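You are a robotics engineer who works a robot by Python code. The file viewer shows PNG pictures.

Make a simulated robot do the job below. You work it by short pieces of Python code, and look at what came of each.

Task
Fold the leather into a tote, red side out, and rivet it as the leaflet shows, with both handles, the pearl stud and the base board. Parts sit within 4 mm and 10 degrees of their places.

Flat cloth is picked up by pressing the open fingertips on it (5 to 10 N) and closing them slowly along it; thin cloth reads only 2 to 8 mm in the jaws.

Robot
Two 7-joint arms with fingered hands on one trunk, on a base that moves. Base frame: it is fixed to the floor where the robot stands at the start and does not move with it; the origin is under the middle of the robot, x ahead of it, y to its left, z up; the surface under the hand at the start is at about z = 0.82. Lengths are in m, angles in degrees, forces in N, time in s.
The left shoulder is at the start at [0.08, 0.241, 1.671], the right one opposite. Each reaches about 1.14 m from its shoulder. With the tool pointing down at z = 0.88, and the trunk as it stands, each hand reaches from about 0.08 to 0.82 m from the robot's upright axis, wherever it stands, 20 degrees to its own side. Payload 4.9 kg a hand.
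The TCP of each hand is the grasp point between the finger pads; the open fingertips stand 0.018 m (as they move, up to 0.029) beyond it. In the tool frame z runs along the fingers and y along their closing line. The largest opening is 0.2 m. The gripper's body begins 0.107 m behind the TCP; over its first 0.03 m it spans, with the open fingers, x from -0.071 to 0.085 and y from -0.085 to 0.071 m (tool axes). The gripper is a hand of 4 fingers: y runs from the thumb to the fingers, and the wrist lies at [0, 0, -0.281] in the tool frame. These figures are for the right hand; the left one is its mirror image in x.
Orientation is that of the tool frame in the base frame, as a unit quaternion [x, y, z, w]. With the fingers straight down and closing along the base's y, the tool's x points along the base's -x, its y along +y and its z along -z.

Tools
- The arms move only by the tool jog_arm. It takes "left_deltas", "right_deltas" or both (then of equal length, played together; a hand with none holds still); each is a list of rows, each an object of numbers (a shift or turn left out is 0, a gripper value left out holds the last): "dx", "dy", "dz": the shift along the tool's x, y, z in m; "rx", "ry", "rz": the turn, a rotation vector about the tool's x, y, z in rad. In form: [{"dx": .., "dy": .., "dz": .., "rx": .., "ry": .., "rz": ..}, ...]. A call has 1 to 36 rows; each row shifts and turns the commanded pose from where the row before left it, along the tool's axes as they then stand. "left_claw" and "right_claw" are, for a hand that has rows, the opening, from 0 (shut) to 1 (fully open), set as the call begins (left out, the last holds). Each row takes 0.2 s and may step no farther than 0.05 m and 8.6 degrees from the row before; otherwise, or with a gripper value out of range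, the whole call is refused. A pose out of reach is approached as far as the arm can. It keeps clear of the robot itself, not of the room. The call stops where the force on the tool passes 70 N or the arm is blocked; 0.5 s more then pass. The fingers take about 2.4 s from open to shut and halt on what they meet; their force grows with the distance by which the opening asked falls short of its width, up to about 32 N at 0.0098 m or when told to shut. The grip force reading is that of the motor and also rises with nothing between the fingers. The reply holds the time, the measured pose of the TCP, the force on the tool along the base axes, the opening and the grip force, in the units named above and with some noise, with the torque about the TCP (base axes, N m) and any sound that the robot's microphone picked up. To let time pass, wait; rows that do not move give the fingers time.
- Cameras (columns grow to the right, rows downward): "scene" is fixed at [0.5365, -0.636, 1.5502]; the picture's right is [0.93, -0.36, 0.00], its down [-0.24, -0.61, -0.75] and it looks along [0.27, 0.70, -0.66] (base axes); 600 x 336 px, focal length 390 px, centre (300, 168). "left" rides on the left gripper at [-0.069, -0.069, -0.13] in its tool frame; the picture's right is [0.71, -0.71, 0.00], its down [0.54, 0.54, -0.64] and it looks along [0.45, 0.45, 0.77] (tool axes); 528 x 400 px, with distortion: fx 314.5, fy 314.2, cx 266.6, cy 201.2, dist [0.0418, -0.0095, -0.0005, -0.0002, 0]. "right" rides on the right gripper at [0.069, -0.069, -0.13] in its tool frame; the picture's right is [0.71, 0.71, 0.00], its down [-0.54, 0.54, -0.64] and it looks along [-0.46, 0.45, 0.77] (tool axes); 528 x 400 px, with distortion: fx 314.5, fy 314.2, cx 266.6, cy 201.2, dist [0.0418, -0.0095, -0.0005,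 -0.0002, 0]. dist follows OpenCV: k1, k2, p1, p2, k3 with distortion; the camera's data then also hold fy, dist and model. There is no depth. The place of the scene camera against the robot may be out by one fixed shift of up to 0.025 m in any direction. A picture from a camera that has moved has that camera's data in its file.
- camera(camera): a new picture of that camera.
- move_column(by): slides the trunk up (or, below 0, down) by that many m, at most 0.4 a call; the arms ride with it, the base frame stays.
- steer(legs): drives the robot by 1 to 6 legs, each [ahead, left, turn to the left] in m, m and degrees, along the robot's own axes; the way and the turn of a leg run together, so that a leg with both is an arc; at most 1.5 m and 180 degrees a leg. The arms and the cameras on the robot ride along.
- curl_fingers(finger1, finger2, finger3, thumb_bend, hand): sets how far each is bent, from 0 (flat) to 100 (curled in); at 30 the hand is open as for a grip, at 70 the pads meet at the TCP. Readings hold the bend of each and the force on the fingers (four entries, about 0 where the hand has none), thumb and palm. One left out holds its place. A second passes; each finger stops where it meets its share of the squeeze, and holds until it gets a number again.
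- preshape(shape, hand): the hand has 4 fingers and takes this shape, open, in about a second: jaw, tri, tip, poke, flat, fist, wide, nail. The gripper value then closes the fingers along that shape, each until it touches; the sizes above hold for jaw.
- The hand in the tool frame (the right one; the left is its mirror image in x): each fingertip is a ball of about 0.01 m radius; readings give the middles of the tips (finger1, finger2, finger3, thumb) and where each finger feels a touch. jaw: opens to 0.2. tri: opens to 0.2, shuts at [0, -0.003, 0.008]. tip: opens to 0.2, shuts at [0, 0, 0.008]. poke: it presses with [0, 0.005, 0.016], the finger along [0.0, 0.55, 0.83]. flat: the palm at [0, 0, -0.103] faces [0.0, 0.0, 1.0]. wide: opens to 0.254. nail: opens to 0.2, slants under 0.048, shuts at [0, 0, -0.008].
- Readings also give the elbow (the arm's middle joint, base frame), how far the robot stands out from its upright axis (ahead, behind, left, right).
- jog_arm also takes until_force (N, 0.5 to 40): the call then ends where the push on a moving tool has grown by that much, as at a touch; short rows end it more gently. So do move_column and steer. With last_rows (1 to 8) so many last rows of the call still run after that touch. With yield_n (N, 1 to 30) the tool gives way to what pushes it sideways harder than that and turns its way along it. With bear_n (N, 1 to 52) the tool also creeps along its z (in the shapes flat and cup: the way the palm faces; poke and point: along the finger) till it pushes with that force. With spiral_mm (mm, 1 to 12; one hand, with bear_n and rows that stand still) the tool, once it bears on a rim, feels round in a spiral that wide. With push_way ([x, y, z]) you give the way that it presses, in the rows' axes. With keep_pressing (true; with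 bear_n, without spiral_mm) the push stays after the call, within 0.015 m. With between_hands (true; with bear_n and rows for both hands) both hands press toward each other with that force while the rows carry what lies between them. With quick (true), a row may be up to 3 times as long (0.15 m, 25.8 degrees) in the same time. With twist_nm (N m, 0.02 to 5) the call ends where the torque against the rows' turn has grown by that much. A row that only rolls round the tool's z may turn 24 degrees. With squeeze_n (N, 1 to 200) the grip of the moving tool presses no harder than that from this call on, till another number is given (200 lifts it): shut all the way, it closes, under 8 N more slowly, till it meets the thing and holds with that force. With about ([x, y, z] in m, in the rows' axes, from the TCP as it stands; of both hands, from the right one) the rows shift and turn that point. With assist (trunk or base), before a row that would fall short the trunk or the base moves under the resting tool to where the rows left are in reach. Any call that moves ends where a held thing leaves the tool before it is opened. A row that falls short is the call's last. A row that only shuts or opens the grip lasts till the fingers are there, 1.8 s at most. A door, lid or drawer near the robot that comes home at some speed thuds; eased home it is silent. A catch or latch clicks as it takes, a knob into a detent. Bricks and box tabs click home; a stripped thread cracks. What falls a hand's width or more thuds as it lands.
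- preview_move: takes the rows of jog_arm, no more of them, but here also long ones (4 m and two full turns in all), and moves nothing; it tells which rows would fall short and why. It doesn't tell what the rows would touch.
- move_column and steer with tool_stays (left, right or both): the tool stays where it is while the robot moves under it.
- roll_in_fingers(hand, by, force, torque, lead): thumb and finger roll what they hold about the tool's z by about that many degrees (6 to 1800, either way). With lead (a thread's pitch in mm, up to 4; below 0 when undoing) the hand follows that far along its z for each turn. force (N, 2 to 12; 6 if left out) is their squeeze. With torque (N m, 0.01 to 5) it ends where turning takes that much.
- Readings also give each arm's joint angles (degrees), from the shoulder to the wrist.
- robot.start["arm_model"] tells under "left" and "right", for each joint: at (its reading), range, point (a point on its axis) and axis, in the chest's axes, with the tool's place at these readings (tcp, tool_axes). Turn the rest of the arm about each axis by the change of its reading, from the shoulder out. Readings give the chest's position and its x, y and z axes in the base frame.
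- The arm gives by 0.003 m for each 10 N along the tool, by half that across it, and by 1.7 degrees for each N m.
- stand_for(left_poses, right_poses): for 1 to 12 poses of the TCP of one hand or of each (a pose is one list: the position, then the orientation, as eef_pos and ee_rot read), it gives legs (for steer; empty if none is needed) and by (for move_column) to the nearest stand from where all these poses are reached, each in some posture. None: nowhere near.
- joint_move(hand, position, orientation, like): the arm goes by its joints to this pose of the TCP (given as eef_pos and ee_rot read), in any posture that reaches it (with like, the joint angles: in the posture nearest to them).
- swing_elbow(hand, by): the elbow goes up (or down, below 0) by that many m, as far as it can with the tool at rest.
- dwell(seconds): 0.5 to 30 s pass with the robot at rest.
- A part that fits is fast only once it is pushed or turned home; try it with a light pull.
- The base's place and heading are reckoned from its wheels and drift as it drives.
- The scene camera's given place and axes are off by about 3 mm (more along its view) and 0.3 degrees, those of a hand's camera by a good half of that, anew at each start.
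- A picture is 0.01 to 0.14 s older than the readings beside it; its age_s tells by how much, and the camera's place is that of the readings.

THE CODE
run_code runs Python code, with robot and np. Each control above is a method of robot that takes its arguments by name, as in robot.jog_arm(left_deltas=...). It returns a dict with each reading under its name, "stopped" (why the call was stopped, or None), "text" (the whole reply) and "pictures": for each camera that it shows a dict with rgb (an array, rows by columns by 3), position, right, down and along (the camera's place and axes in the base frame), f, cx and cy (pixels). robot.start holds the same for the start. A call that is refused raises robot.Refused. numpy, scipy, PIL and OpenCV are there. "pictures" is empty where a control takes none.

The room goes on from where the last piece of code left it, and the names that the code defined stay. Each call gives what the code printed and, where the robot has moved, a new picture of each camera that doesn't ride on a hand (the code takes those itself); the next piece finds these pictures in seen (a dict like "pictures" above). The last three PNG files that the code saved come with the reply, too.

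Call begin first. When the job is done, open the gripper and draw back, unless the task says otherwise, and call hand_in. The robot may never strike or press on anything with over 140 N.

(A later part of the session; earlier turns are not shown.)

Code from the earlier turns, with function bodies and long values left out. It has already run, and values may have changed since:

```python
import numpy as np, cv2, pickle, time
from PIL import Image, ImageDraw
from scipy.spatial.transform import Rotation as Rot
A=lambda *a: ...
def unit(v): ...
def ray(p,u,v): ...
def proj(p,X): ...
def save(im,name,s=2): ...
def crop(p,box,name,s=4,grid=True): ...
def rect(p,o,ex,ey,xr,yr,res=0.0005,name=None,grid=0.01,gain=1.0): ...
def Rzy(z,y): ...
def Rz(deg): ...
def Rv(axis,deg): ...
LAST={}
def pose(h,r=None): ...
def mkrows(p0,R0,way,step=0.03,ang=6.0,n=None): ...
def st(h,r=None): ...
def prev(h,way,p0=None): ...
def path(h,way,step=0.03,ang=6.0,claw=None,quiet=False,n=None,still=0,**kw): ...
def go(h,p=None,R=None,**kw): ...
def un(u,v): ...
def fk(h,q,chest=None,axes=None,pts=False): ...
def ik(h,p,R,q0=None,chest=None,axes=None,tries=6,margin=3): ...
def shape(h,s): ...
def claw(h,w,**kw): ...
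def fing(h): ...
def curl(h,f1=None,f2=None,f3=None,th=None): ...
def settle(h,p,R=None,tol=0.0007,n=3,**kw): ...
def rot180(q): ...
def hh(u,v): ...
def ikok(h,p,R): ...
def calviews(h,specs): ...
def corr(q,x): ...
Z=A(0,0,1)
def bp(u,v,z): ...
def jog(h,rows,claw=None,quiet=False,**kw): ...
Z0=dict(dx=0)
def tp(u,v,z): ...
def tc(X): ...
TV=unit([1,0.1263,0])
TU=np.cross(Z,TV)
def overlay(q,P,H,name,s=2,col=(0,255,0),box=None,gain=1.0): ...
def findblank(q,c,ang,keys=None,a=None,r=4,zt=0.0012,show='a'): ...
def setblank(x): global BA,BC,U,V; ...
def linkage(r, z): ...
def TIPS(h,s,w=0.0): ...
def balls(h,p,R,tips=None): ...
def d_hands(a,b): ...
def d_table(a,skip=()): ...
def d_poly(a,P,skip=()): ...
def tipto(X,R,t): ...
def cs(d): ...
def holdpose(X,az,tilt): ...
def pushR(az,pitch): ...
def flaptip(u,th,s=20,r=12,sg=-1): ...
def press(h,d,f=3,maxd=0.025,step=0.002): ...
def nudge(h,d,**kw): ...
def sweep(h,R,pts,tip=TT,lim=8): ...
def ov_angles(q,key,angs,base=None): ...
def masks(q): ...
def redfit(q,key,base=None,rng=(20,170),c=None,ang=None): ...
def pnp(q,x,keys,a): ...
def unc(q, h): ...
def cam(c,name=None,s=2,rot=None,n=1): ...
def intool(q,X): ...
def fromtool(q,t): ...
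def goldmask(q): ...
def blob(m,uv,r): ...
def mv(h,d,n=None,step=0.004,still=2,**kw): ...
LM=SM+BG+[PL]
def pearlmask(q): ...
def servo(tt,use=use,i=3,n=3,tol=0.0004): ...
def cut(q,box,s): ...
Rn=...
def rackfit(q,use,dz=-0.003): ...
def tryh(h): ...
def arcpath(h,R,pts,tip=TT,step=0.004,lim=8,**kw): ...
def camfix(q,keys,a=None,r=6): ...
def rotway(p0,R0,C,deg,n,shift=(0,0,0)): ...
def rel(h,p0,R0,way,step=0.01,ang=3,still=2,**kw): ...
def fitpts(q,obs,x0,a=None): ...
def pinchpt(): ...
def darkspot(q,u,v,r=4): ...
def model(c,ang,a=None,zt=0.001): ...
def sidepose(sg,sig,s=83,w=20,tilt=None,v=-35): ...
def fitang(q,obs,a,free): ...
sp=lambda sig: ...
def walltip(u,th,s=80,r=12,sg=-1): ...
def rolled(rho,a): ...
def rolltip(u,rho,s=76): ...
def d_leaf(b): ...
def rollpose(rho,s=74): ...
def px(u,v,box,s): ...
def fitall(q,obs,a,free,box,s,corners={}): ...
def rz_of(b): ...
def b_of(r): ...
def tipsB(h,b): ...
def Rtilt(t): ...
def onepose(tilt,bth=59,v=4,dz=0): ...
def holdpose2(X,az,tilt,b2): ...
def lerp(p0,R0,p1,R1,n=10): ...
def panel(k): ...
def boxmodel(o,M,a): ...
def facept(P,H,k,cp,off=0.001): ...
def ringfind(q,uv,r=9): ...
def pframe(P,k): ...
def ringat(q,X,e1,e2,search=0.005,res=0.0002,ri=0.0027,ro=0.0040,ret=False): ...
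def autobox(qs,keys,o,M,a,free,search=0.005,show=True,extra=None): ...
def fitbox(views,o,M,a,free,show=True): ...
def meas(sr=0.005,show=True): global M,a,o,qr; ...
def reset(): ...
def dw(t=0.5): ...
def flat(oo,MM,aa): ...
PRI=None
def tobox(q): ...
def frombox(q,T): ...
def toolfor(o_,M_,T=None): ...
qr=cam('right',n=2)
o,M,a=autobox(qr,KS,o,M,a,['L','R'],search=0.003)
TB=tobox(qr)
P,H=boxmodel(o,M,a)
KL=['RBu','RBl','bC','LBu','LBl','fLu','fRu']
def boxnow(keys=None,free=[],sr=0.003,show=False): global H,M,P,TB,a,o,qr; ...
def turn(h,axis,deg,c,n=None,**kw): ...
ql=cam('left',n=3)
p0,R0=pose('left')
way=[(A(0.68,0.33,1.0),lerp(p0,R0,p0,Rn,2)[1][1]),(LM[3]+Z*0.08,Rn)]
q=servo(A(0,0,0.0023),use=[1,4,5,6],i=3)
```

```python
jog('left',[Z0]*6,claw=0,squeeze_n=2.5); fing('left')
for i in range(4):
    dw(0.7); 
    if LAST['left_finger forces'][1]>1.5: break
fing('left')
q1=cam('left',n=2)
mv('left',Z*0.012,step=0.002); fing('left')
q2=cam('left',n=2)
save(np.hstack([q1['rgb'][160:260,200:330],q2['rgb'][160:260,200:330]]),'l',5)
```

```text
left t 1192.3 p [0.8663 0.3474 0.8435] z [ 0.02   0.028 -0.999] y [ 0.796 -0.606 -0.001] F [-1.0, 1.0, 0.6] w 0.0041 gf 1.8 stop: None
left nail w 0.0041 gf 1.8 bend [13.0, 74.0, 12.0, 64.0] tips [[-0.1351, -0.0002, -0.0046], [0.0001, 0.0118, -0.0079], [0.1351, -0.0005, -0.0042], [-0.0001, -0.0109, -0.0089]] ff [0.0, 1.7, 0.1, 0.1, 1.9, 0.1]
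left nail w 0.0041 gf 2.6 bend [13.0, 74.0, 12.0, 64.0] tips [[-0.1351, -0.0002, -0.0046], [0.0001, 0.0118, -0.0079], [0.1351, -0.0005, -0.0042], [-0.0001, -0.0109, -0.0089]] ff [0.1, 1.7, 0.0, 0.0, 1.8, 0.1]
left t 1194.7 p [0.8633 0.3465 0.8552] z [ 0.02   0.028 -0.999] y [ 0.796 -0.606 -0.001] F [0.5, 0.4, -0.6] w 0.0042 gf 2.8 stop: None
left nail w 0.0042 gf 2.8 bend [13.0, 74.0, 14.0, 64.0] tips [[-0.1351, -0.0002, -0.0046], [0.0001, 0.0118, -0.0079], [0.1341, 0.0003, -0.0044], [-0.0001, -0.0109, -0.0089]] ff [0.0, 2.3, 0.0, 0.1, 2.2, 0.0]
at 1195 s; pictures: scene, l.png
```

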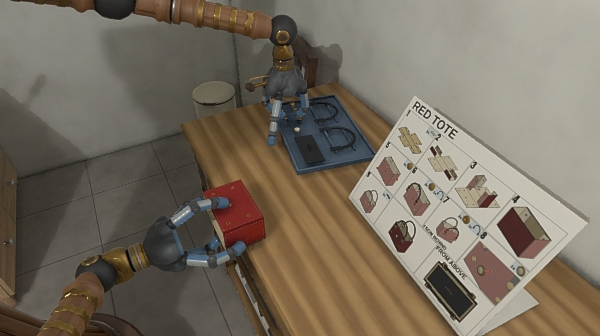

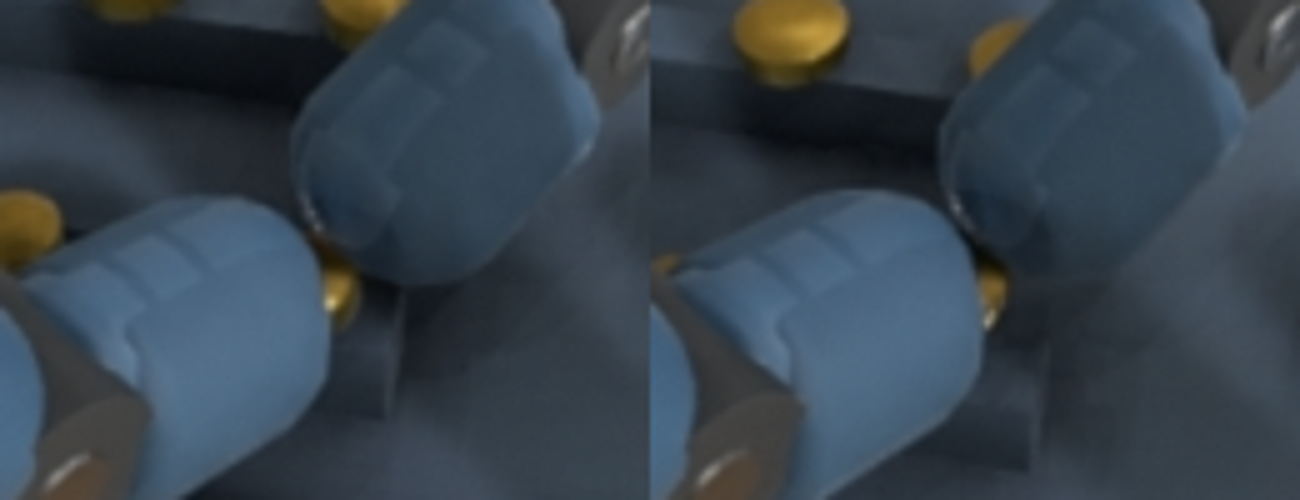

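```python
PIN=A(0.00015,0,0.0109)
qpick=q2
br=balls('right',*pose('right'))
for k in ['bLl','bRl']:
    for dth in [-40,-25,-15,0,15,25,40]:
        R=Rz(44.4+dth)@Rn; p=H[k]+Z*0.001-R@A(0,0,0.0052)
        b=balls('left',p,R,TIPS('left','nailsq',0.004)); print(k,dth,d_hands(b,br),d_poly(b,P,skip=('th.tip','f2.tip','th.2','f2.2')),d_table(b),ik('left',p,R,[27,57,-85,98,58,-98,74],tries=1))
```

```text
bLl -40 (13, 'f1.1', 'f2.1') (-6, 'f1.tip', 'RB') (67, 'f3.tip') (np.float64(0.0), array([ 32.,  62., -94.,  99.,  60., -92.,  35.]))
bLl -25 (29, 'f1.tip', 'f3.tip') (-12, 'f1.tip', 'RB') (62, 'f1.tip') (np.float64(0.0), array([ 32.,  60., -92.,  99.,  59., -94.,  49.]))
bLl -15 (26, 'f1.tip', 'f3.tip') (-12, 'f1.tip', 'RB') (59, 'f1.tip') (np.float64(0.0), array([ 32.,  59., -91.,  98.,  58., -96.,  58.]))
bLl 0 (28, 'th.1', 'f2.2') (-12, 'f1.tip', 'RB') (59, 'f1.tip') (np.float64(0.0), array([ 31.,  57., -88.,  98.,  56., -98.,  71.]))
bLl 15 (17, 'th.1', 'f2.1') (-10, 'f1.tip', 'base') (59, 'f1.tip') (np.float64(0.0), array([  31.,   54.,  -86.,   98.,   55., -100.,   85.]))
bLl 25 (11, 'th.1', 'f2.2') (8, 'th.1', 'B') (59, 'f1.tip') (np.float64(0.0), array([  31.,   53.,  -84.,   97.,   53., -101.,   93.]))
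bLl 40 (6, 'th.1', 'f2.2') (8, 'th.1', 'B') (59, 'f1.tip') (np.float64(0.0), array([  31.,   50.,  -81.,   97.,   51., -104.,  106.]))
bRl -40 (8, 'th.1', 'f2.2') (7, 'th.1', 'B') (66, 'f3.tip') (np.float64(0.0), array([ 18.,  62., -89.,  89.,  61., -91.,  38.]))
bRl -25 (14, 'th.1', 'f2.2') (7, 'th.1', 'B') (62, 'f1.tip') (np.float64(0.0), array([ 18.,  61., -87.,  89.,  59., -93.,  52.]))
bRl -15 (21, 'th.1', 'f2.1') (-8, 'f3.tip', 'base') (58, 'f1.tip') (np.float64(0.0), array([ 17.,  60., -86.,  88.,  59., -94.,  61.]))
bRl 0 (31, 'th.1', 'f2.tip') (-9, 'f3.tip', 'B') (58, 'f1.tip') (np.float64(0.0), array([ 17.,  58., -84.,  88.,  57., -96.,  75.]))
bRl 15 (35, 'f3.tip', 'f1.tip') (-9, 'f3.tip', 'B') (58, 'f1.tip') (np.float64(0.0), array([ 17.,  56., -81.,  88.,  56., -98.,  89.]))
bRl 25 (28, 'f3.2', 'f2.2') (-9, 'f3.tip', 'B') (58, 'f1.tip') (np.float64(0.0), array([  16.,   54.,  -78.,   87.,   53., -100.,   97.]))
bRl 40 (11, 'f3.1', 'f2.1') (-4, 'f3.tip', 'B') (58, 'f1.tip') (np.float64(0.0), array([  15.,   49.,  -72.,   87.,   48., -104.,  109.]))
at 1195 s; pictures: none, as the robot has not moved
```

```python
mv('left',Z*0.018,step=0.004,quiet=True)
jog('left',[Z0]*5,claw=0,squeeze_n=5,quiet=True); dw(0.6); fing('left'); q3=cam('left',n=2)
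curl('left',0,None,0,None); dw(0.8); fing('left'); q4=cam('left',n=2)
save(np.hstack([q['rgb'][180:250,230:300] for q in (q1,q2,q3,q4)]),'l',5)
```

```text
left nail w 0.0029 gf 4.9 bend [21.0, 74.0, 22.0, 64.0] tips [[-0.1223, -0.0004, 0.0043], [0.0004, 0.0123, -0.0081], [0.1212, 0.0001, 0.0044], [-0.0003, -0.0113, -0.0074]] ff [0.0, 4.6, 0.0, 0.0, 4.5, 0.1]
left fingers w 0.1103 gf 4.7 bend [20.0, 74.0, 21.0, 64.0] tips [[-0.124, 0.0004, 0.0014], [0.0004, 0.0123, -0.0081], [0.1241, -0.0007, 0.0016], [-0.0003, -0.0113, -0.0074]] ff [0.0, 4.6, 0.0, 0.1, 4.4, 0.1]
at 1200 s; pictures: scene, l.png
```

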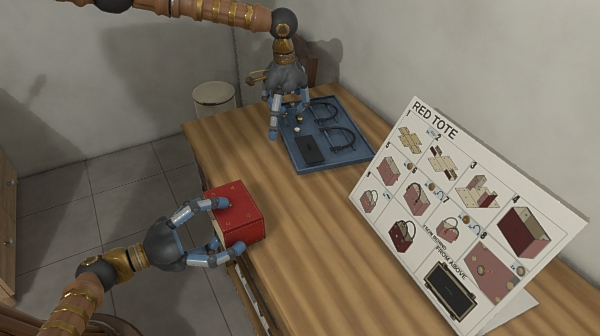

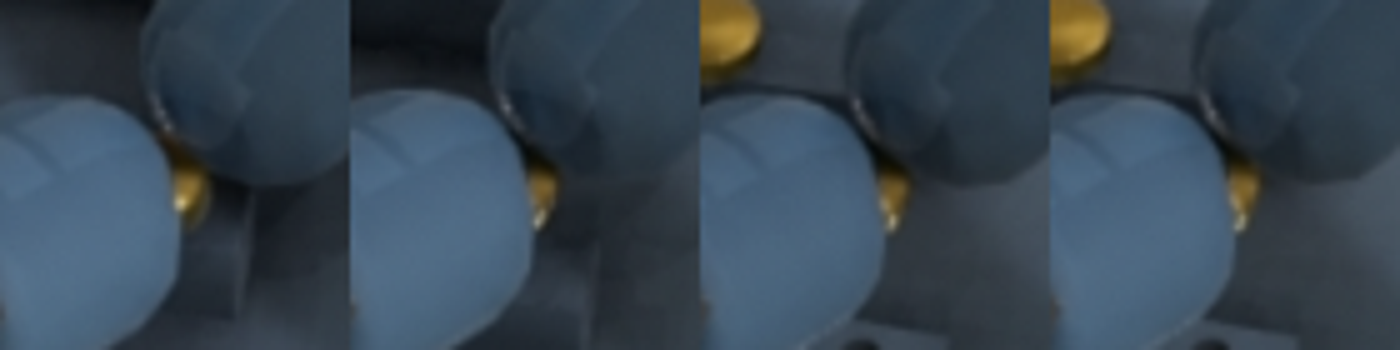

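```python
dw(3); fing('left'); q4=cam('left',n=4)
def rivetlines(c,ax,rh=0.0055,rp=0.002,L=0.0057):
    ax=unit(ax); e1=unit(np.cross(ax,A(0,1,0.01))); e2=np.cross(ax,e1); t=np.linspace(0,2*np.pi,25)[:,None]
    circ=lambda z,r: c+ax*z+r*(np.cos(t)*e1+np.sin(t)*e2)
    return [circ(-0.0012,rh),circ(0.0025,rh),circ(0.0025+L,rp)]
def drawtool(q,lines,box,s,gain=1.0,world=False):
    x0,y0,x1,y1=box; im=q['rgb'][y0:y1,x0:x1]; im=np.clip(255*(im/255.)**(1/gain),0,255).astype(np.uint8)
    I=Image.fromarray(im).resize(((x1-x0)*s,(y1-y0)*s),Image.BICUBIC); d=ImageDraw.Draw(I)
    for l,col in zip(lines,[(0,255,0),(0,255,255),(255,0,255)]*9):
        uv=(proj(q,l if world else fromtool(q,l))-[x0,y0]+0.5)*s
        for u,v in uv: d.ellipse([u-1,v-1,u+1,v+1],fill=col)
    return np.array(I)
ln_=rivetlines(A(0.00043,-0.0005,0.0027),A(-0.035,0,1))
save(np.hstack([drawtool(q,ln_,(240,195,285,240),10,1.4) for q in (q,q1,q4)]),'l',1)
```

```text
left fingers w 0.1103 gf 4.3 bend [20.0, 74.0, 21.0, 64.0] tips [[-0.124, 0.0004, 0.0014], [0.0004, 0.0123, -0.0081], [0.1241, -0.0007, 0.0016], [-0.0003, -0.0113, -0.0074]] ff [0.0, 4.5, 0.0, 0.0, 4.5, 0.0]
at 1203 s; pictures: scene, l.png
```

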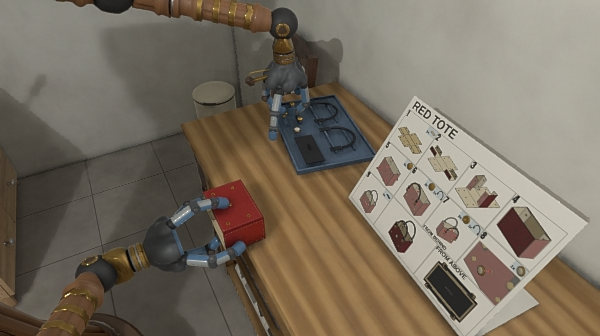

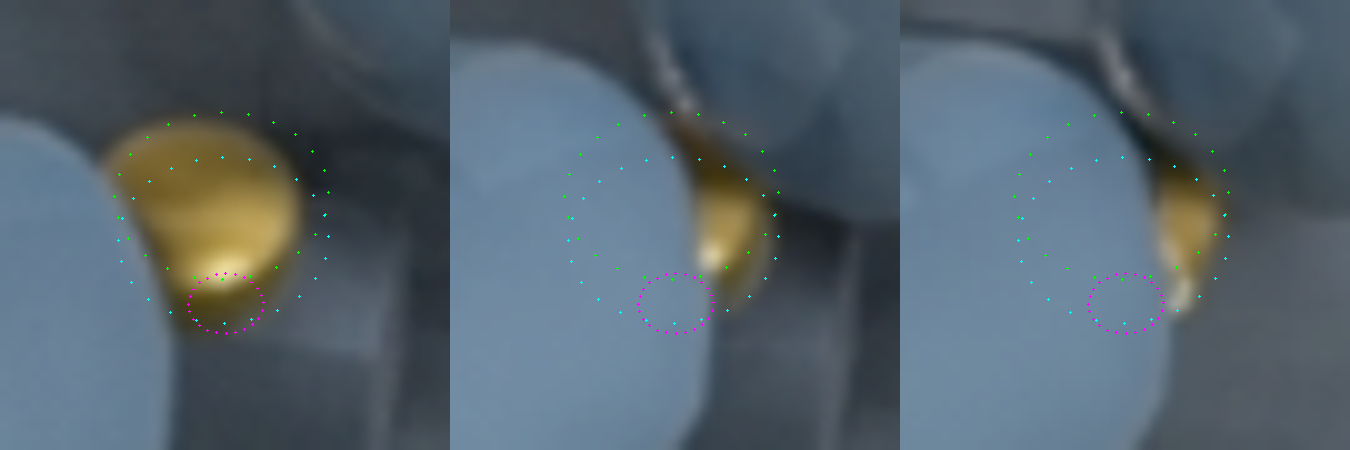

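```python
curl('left',0,None,None,None); fing('left'); curl('left',None,None,0,None); fing('left'); dw(1); fing('left')
boxnow(); br=balls('right',*pose('right')); print(tc(qr['position']))
for uv in [(115,150),(140,150),(100,180)]:
    for rg in [0.17,0.2,0.23]:
        X=qr['position']+ray(qr,*uv)*rg; best=[]
        for dth in [-60,-30,0,30,60]:
            R=Rz(44.4+dth)@Rn; b=balls('left',X-R@PIN,R); best.append((min(d_hands(b,br)[0],d_poly(b,P)[0]),dth))
        print(uv,rg,tc(X),best)
```

```text
left fingers w 0.1147 gf 4.6 bend [17.0, 74.0, 17.0, 64.0] tips [[-0.1292, -0.0003, -0.0005], [0.0004, 0.0123, -0.0081], [0.1302, 0.0002, -0.0018], [-0.0003, -0.0113, -0.0074]] ff [0.1, 4.5, 0.1, 0.1, 4.6, 0.0]
left fingers w 0.1208 gf 4.7 bend [13.0, 74.0, 12.0, 64.0] tips [[-0.1347, -0.0001, -0.0054], [0.0004, 0.0123, -0.0081], [0.1373, 0.0008, -0.0072], [-0.0003, -0.0113, -0.0074]] ff [0.0, 4.5, 0.0, 0.0, 4.6, 0.1]
left fingers w 0.1223 gf 4.6 bend [12.0, 74.0, 11.0, 64.0] tips [[-0.1375, -0.0001, -0.0075], [0.0004, 0.0123, -0.0081], [0.1374, -0.0001, -0.0077], [-0.0003, -0.0113, -0.0074]] ff [0.0, 4.6, 0.0, 0.1, 4.5, 0.1]
box [ 1.1 53.9 37.8] u [-0.12   0.993  0.004] z [-0.993 -0.12   0.004] [0.1, 4.0, 0.2, 0.1, 3.6, 0.1] [-0.4, 0.3, -0.2]
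[  67.2 -147.5  -47.1]
(115, 150) 0.17 [ 36.4 -49.9  88.6] [(-4, -60), (5, -30), (11, 0), (-4, 30), (-11, 60)]
(115, 150) 0.2 [ 31.  -32.7 112.6] [(20, -60), (23, -30), (21, 0), (14, 30), (15, 60)]
(115, 150) 0.23 [ 25.5 -15.5 136.5] [(45, -60), (45, -30), (42, 0), (40, 30), (41, 60)]
(140, 150) 0.17 [ 26.8 -46.9  83.8] [(-11, -60), (-4, -30), (1, 0), (-15, 30), (-15, 60)]
(140, 150) 0.2 [ 19.7 -29.1 106.9] [(12, -60), (14, -30), (11, 0), (8, 30), (9, 60)]
(140, 150) 0.23 [ 12.6 -11.3 130. ] [(38, -60), (35, -30), (34, 0), (34, 30), (35, 60)]
(100, 180) 0.17 [ 49.6 -41.7  84.8] [(-2, -60), (16, -30), (17, 0), (5, 30), (-6, 60)]
(100, 180) 0.2 [ 46.5 -23.1 108.1] [(22, -60), (33, -30), (31, 0), (18, 30), (15, 60)]
(100, 180) 0.23 [ 43.4  -4.4 131.3] [(41, -60), (52, -30), (48, 0), (41, 30), (40, 60)]
at 1206 s; pictures: scene
```

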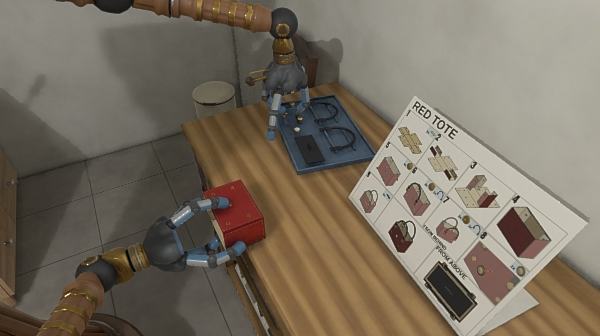

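```python
curl('left',0,None,0,None); fing('left')
RI=Rz(44.4)@Rn
X=tp(48,-32,100)
p0,R0=pose('left')
way=[(p0+Z*0.11-TV*0.03,Rn),(X+Z*0.06+TU*0.05,RI),(X-RI@PIN,RI)]
print(prev('left',way)[:200])
path('left',way,step=0.015,ang=4,still=2); fing('left'); print(LAST['left_joint angles'])
boxnow(); qr=cam('right',n=4); ql=cam('left',n=3)
u,v=proj(qr,X); crop(qr,(u-45,v-50,u+45,v+30),'r',11); save(ql['rgb'],'l',2)
```

```text
left fingers w 0.1253 gf 4.4 bend [4.0, 74.0, 8.0, 64.0] tips [[-0.14, 0.0004, -0.0097], [0.0004, 0.0123, -0.0081], [0.1396, 0.0003, -0.0098], [-0.0003, -0.0113, -0.0074]] ff [0.0, 4.5, 0.0, 0.0, 4.5, 0.0]
every row is in reach
left fingertips at the last pose, as now bent (base frame): [[0.59, -0.096, 0.936], [0.584, 0.044, 0.939], [0.555, 0.18, 0.947], [0.561, 0.041, 0.938]]
left t 1215.8 p [0.5722 0.0419 0.9315] z [-0.011  0.039 -0.999] y [ 0.992  0.126 -0.006] F [-0.7, 0.3, 0.4] w 0.1253 gf 4.3 stop: None
left fingers w 0.1253 gf 4.3 bend [4.0, 74.0, 8.0, 64.0] tips [[-0.14, 0.0004, -0.0097], [0.0004, 0.0123, -0.0081], [0.1396, 0.0003, -0.0098], [-0.0003, -0.0113, -0.0074]] ff [0.2, 4.5, 0.1, 0.0, 4.5, 0.0]
[33.2, 64.2, -95.6, 109.3, 63.7, -95.7, 83.7]
box [ 0.7 53.7 37.8] u [-0.12   0.993  0.005] z [-0.993 -0.12   0.002] [0.2, 3.9, 0.1, 0.0, 3.9, 0.0] [0.4, -0.4, 0.5]
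at 1216 s; pictures: scene, r.png, l.png
```

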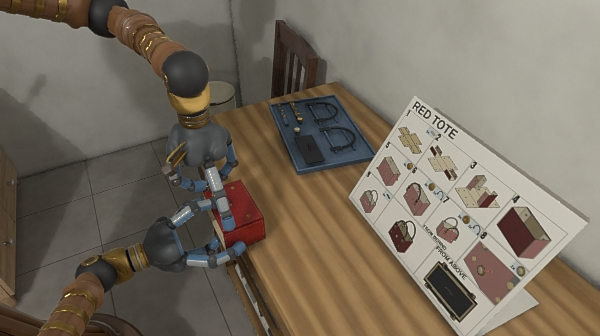

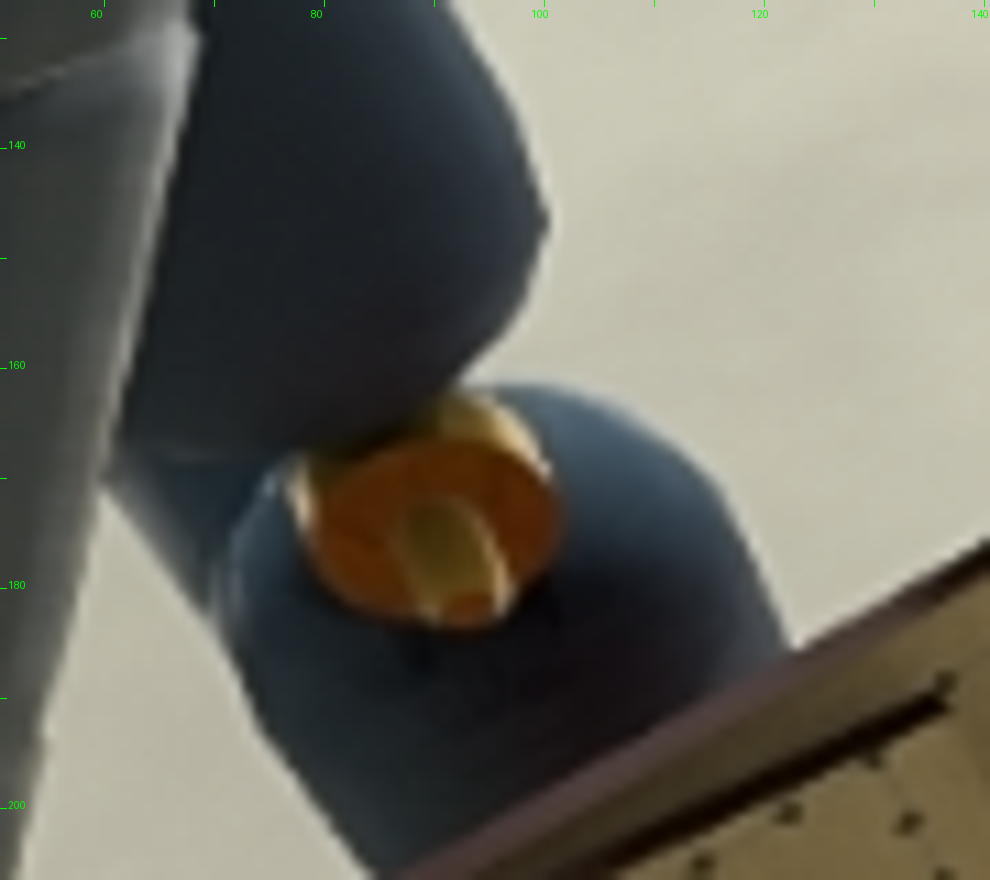

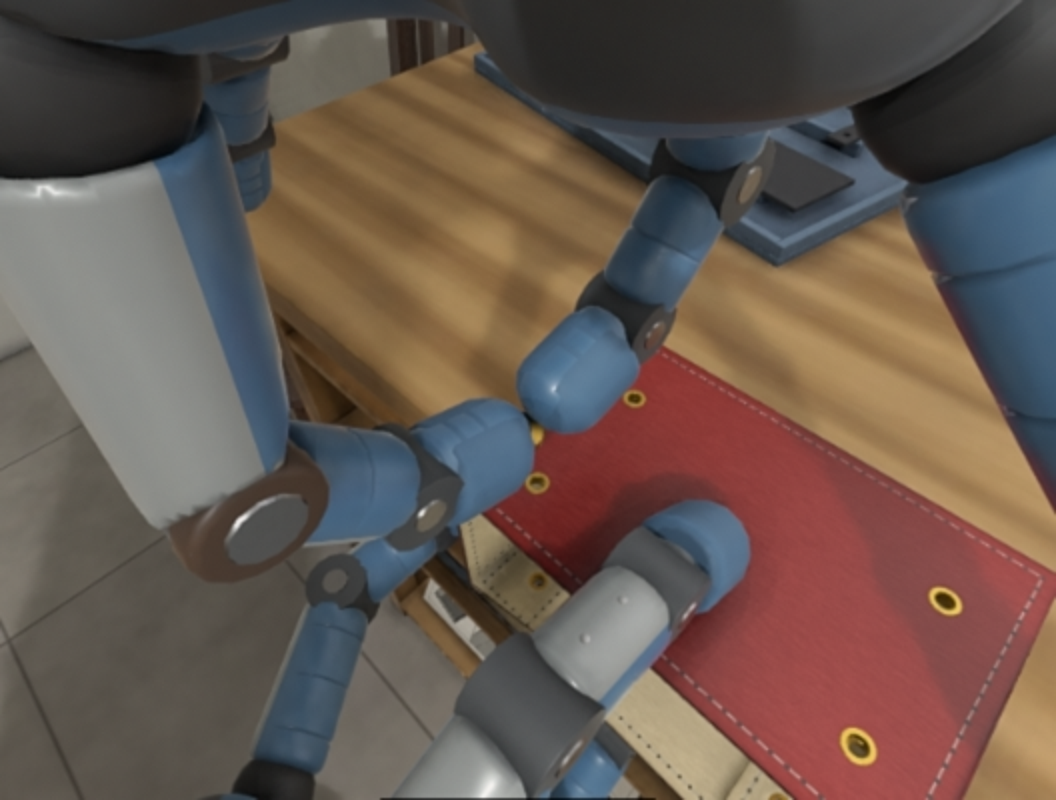

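```python
bx=(int(u-45),int(v-50),int(u+45),int(v+30))
cb=px(436,533,bx,11); ct=px(470,612,bx,11)
print('expected dir',proj(qr,X)-proj(qr,X+Z*0.0057),'seen',ct-cb,'range',np.linalg.norm(X-qr['position']))
# box in left camera's frame
oLc,MLc,_=autobox(ql,['bLl','bLu','bRl','bRu'],o,M,a,[],search=0.006)
print(tc(o),tc(oLc))
def r2l(Y): return oLc+(Y-o)@M@MLc.T     # right-camera world -> left-camera world
def rayinleft(qr,uv,ql,z):
    p0_=intool(ql,r2l(qr['position'])); p1_=intool(ql,r2l(qr['position']+ray(qr,*uv)*0.2))
    return p0_+(p1_-p0_)*(z-p0_[2])/(p1_[2]-p0_[2])
print('base',rayinleft(qr,cb,ql,0.0052)*1000,'tip',rayinleft(qr,ct,ql,0.0109)*1000)
Xl=fromtool(ql,A(0,0,0.0052))
save(drawtool(qr,rivetlines(qr['position']+ray(qr,*cb)*np.linalg.norm(X+Z*0.0057-qr['position'])+Z*0.0025,-Z),bx,11,1.3,world=True),'r',1)
```

```text
expected dir [4.9388 5.2202] seen [3.0909 7.1818] range 0.18810455114322044
scores [0.34, 0.4, 0.42, 0.43]
o [0.6601 0.0068 0.8542] u [-0.119  0.993  0.003] z [-0.993 -0.119 -0.007] {} res [0.1 0.1 0.  0. ]
[ 0.7 53.7 37.8] [ 0.5 50.4 34.7]
base [1.2251 1.377  5.2   ] tip [ 2.2461  2.1444 10.9   ]
at 1216 s; pictures: r.png
```

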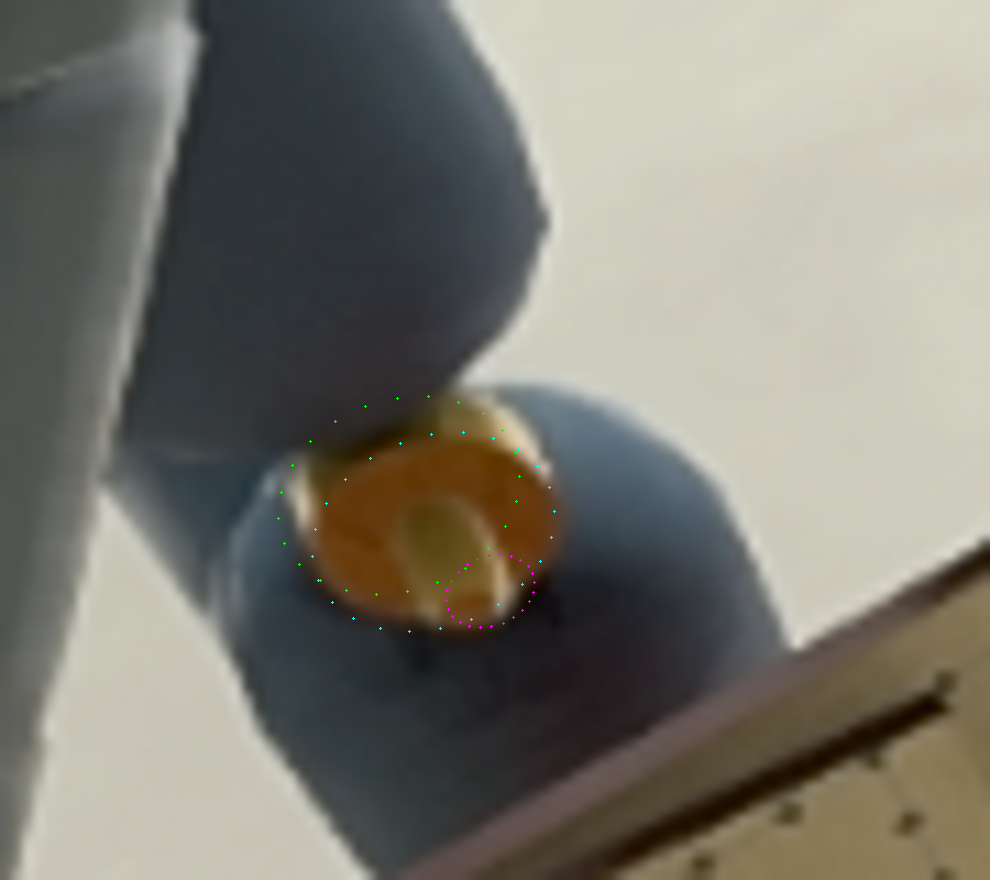

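```python
VW=[(qr,ql)]
X2=tp(50,-18,116); ims=[]
for dth in [-45,35]:
    R=Rz(44.4+dth)@Rn; b=balls('left',X2-R@PIN,R); print(dth,d_hands(b,br),d_poly(b,P))
go('left',X2-RI@PIN,RI,step=0.008,quiet=True)
for dth in [-45,35]:
    R=Rz(44.4+dth)@Rn; go('left',X2-R@PIN,R,ang=5,still=3)
    qr=cam('right',n=4); ql=cam('left',n=3); VW.append((qr,ql))
    u,v=proj(qr,X2); b_=(int(u-30),int(v-35),int(u+30),int(v+20)); print(b_); ims.append(drawtool(qr,[],b_,12,1.3))
save(np.hstack(ims),'r',1); save(np.hstack([VW[1][1]['rgb'],VW[2][1]['rgb']]),'l',1.3)
```

```text
-45 (40, 'f2.tip', 'f2.1') (48, 'th.tip', 'B')
35 (26, 'th.1', 'f2.1') (47, 'f1.tip', 'B')
left t 1219.4 p [0.5854 0.0477 0.9453] z [ 0.025  0.021 -0.999] y [ 0.79  -0.613  0.007] F [-0.7, 0.9, -0.6] w 0.1253 gf 4.4 stop: None
(60, 147, 120, 202)
left t 1223.3 p [0.5886 0.0487 0.9485] z [-0.027  0.032 -0.999] y [0.748 0.664 0.001] F [0.1, -0.3, 0.0] w 0.1253 gf 4.1 stop: None
(60, 148, 120, 203)
at 1223 s; pictures: scene, r.png, l.png
```

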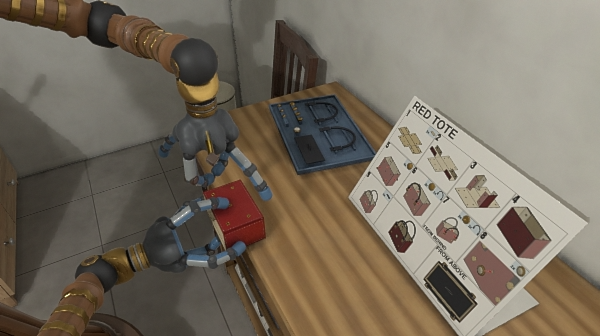

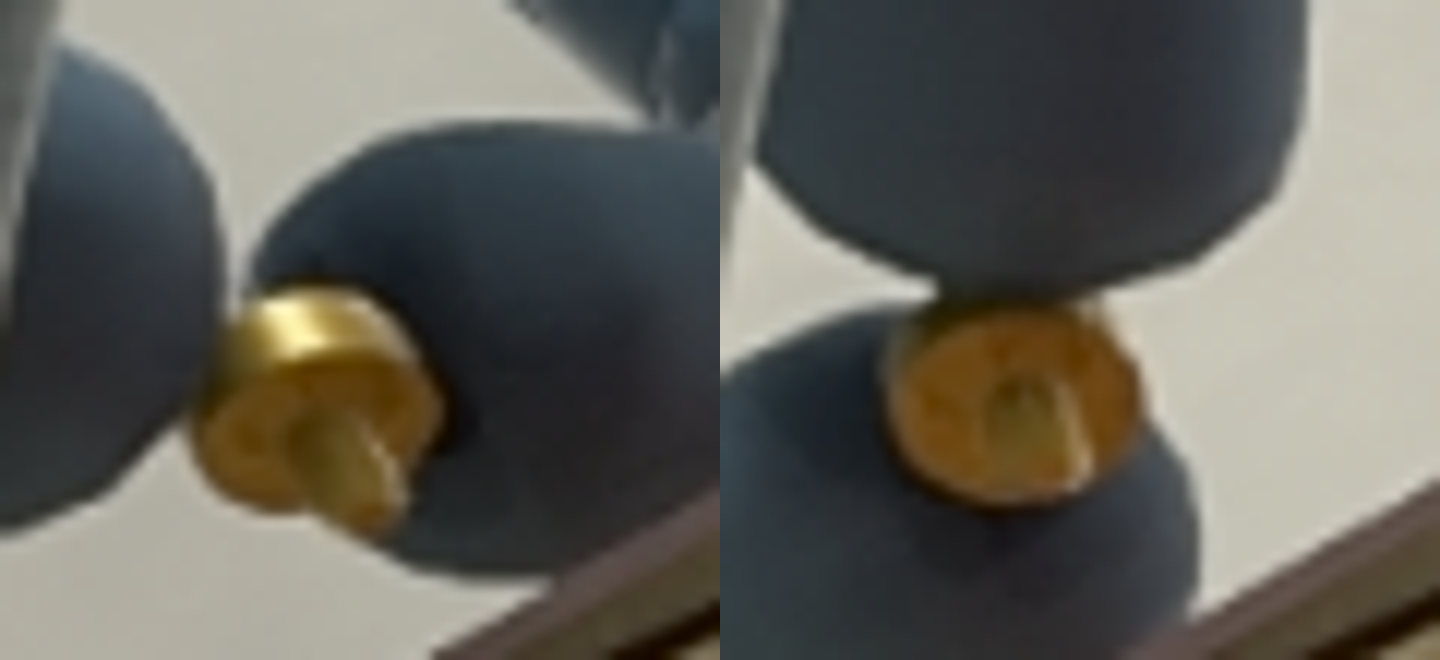

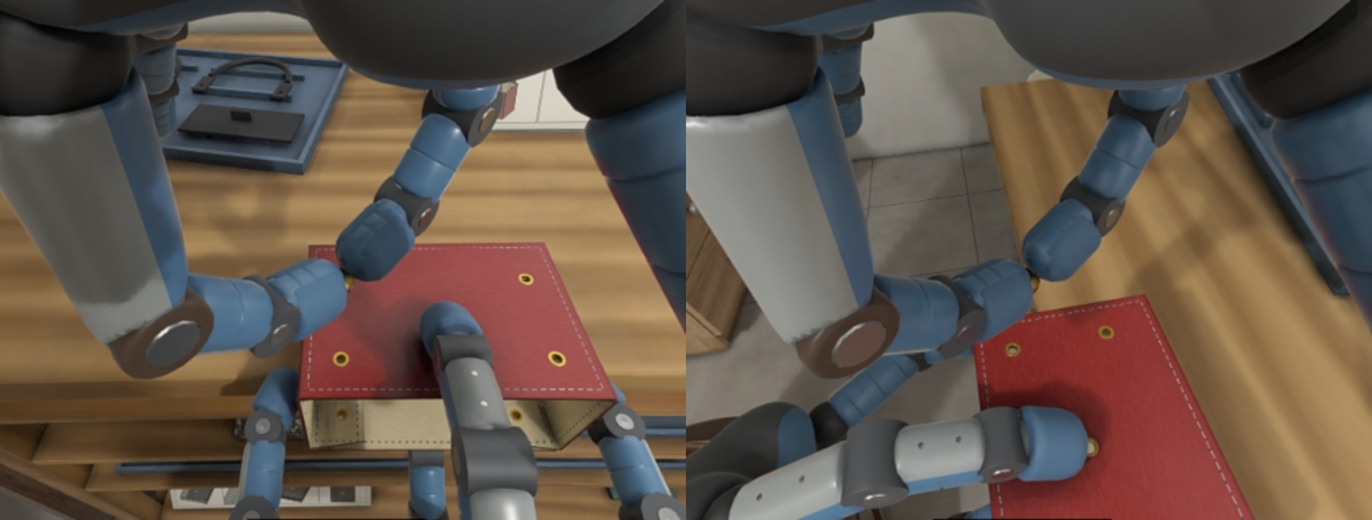

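```python
def boxinleft(ql,keys,o0,M0,sr=0.006,w=120,show=True):
    global PRI
    PRI=lambda oo,MM,aa: np.r_[Rot.from_matrix(MM@M0.T).as_rotvec()*w,0]
    try: r=autobox(ql,keys,o0,M0,a,[],search=sr,show=show)
    finally: PRI=None
    return r[0],r[1]
Mav=np.stack([unit(A(-0.1195,0.993,0.003)),Z,Z],1); Mav[:,2]=unit(A(-0.993,-0.1195,0.0)); Mav[:,1]=np.cross(Mav[:,0],Mav[:,2]); Uu,_,Vt=np.linalg.svd(Mav); Mav=Uu@Vt; print(Mav)
keys=[['bLl','bLu','bRl','bRu'],['bLu','bRl','bRu'],['bLu','bLl']]
pts=[(cb,ct),(px(318,436,(60,147,0,0),12),px(372,518,(60,147,0,0),12)),(px(295,406,(60,148,0,0),12),px(320,485,(60,148,0,0),12))]
RAYS=[]
for (qr_,ql_),ks,pt in zip(VW,keys,pts):
    ol,Ml=boxinleft(ql_,ks,oLc,Mav,w=60)
    orr,Mr=frombox(qr_,TB); orr,Mr,_=autobox(qr_,KL,orr,Mr,a,[],search=0.002,show=False)
    f=lambda Y: intool(ql_,ol+(Y-orr)@Mr@Ml.T)
    RAYS.append([(f(qr_['position']),unit(f(qr_['position']+ray(qr_,*c))-f(qr_['position']))) for c in pt])
def trirays(rs):
    Mx=sum(np.eye(3)-np.outer(d,d) for p,d in rs); b=sum((np.eye(3)-np.outer(d,d))@p for p,d in rs); X=np.linalg.solve(Mx,b)
    return X,[np.round(1000*np.linalg.norm(np.cross(X-p,d)),2) for p,d in rs]
B_,rb=trirays([r[0] for r in RAYS]); T_,rt=trirays([r[1] for r in RAYS]); print(B_*1000,rb,T_*1000,rt,unit(T_-B_),np.linalg.norm(T_-B_))
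```

```text
[[-0.1195  0.0004 -0.9928]
 [ 0.9928 -0.003  -0.1195]
 [ 0.003   1.      0.    ]]
scores [0.34, 0.4, 0.42, 0.43]
o [0.6599 0.0068 0.854 ] u [-0.119  0.993  0.002] z [-0.993 -0.119 -0.003] {} res [0.1 0.1 0.1 0.1]
scores [0.37, 0.27, 0.33]
o [0.662  0.0069 0.8538] u [-0.118  0.993  0.003] z [-0.993 -0.118 -0.001] {} res [0.  0.1 0.1]
scores [0.27, 0.28]
o [0.6595 0.0072 0.8546] u [-0.121  0.993  0.003] z [-0.993 -0.121 -0.001] {} res [0.1 0.1]
[ 1.5392 -0.0779  6.8269] [np.float64(0.23), np.float64(0.1), np.float64(0.32)] [ 2.55    0.5547 12.8161] [np.float64(0.11), np.float64(0.09), np.float64(0.07)] [0.1655 0.1036 0.9808] 0.006106723023517222
at 1223 s; pictures: none, as the robot has not moved
```

```python
def Rpin(ax,ydir,down=-Z):
    """tool orientation with pin axis ax (tool) along down, tool y ~ ydir"""
    R0=Rzy(down,ydir); ax=unit(ax); v=np.cross(ax,A(0,0,1)); Q=Rot.from_rotvec(unit(v)*np.arcsin(np.linalg.norm(v))).as_matrix() if np.linalg.norm(v)>1e-6 else np.eye(3)
    return R0@Q
TIP=A(0.00255,0.0005,0.0128); AX=unit(A(0.17,0.05,0.98))
RI=Rpin(AX,TV); print(RI@AX,RI[:,0],RI[:,2])
oB,MB=oLc.copy(),Mav.copy()
def holeerr(k,keys,sr=0.004,n=2,show=False):
    global ql,oB,MB
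    ql=cam('left',n=n); oB,MB=boxinleft(ql,keys,oB,Mav,sr=sr,w=60,show=show); P_,H_=boxmodel(oB,MB,a)
    Y=facept(P_,H_,k,ql['position']); return Y-fromtool(ql,TIP)
P_,H_=boxmodel(oB,MB,a); Y=H_['bLl']+Z*0.001
for dz in [0.02,0,-0.006]:
    b=balls('left',Y+Z*dz-RI@TIP,RI); print(d_hands(b,br),d_poly(b,P_,skip=('th.tip','f2.tip')),d_table(b))
path('left',[(Y+Z*0.04-RI@TIP,RI),(Y+Z*0.015-RI@TIP,RI)],step=0.008,ang=4,still=3)
ql=cam('left',n=2); overlay(ql,{},H_,'l',2)
```

```text
[ 0. -0. -1.] [-0.1277  0.977  -0.1707] [-0.0284 -0.1756 -0.984 ]
(39, 'th.1', 'f2.2') (30, 'f2.2', 'B') (79, 'f3.tip')
(31, 'th.1', 'f2.2') (10, 'f2.2', 'B') (59, 'f3.tip')
(30, 'th.1', 'f2.2') (4, 'f2.2', 'B') (53, 'f3.tip')
left t 1227.2 p [0.6257 0.0527 0.9203] z [-0.027 -0.178 -0.984] y [ 0.991  0.122 -0.049] F [-0.6, -0.5, 0.3] w 0.1253 gf 4.6 stop: None
at 1227 s; pictures: scene, l.png
```

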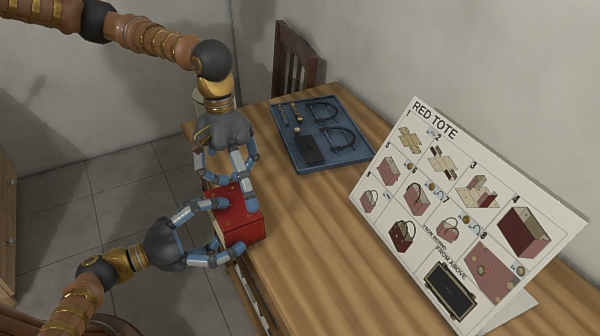

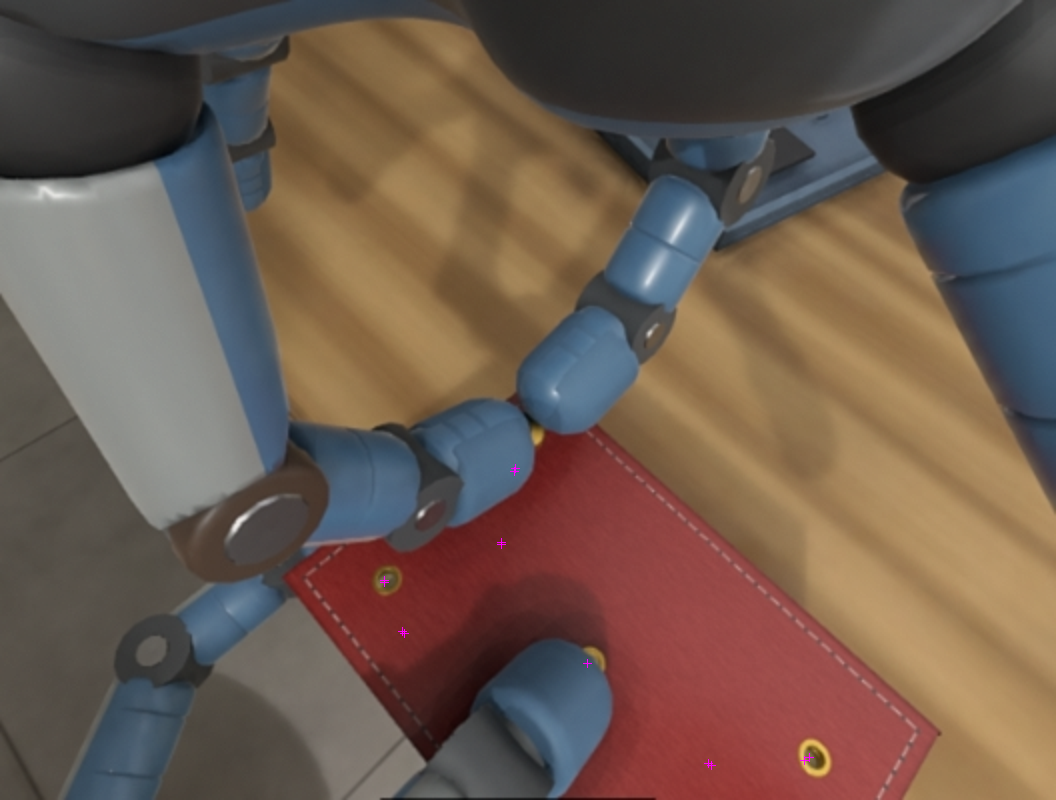

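```python
ims=[]
for (qr_,ql_),ks in list(zip(VW,keys))[:2]:
    ol,Ml=boxinleft(ql_,ks,oLc,Mav,w=20,show=False)
    im=rect(ql_,ol+Ml[:,1]*0.037,-Ml[:,0],-Ml[:,2],(-0.078,0.078),(-0.102,0.008),0.000125,name='t%d'%len(ims)); ims.append(im)
    g=im[...,1].astype(float)
    for nm,prof,x0,sg in [('base',g[60:130,700:1100].mean(1),0.008-60*0.000125,-1),('rim',g[740:815,850:1100].mean(1),0.008-740*0.000125,-1),('right',g[250:750,1110:1175].mean(0),-0.078+1110*0.000125,1),('left',g[600:760,75:140].mean(0),-0.078+75*0.000125,1)]:
        pr=cv2.GaussianBlur(prof[:,None],(0,0),2)[:,0]-cv2.GaussianBlur(prof[:,None],(0,0),8)[:,0]; i=pr[12:-10].argmax()+12; print(nm,round((x0+sg*i*0.000125)*1000,2),end='; ')
    print()
```

```text
base -3.88; rim -91.12; right 65.75; left -62.13; 
base -3.88; rim -91.0; right 65.88; left -66.0;
at 1227 s; pictures: t0.png, t1.png
```

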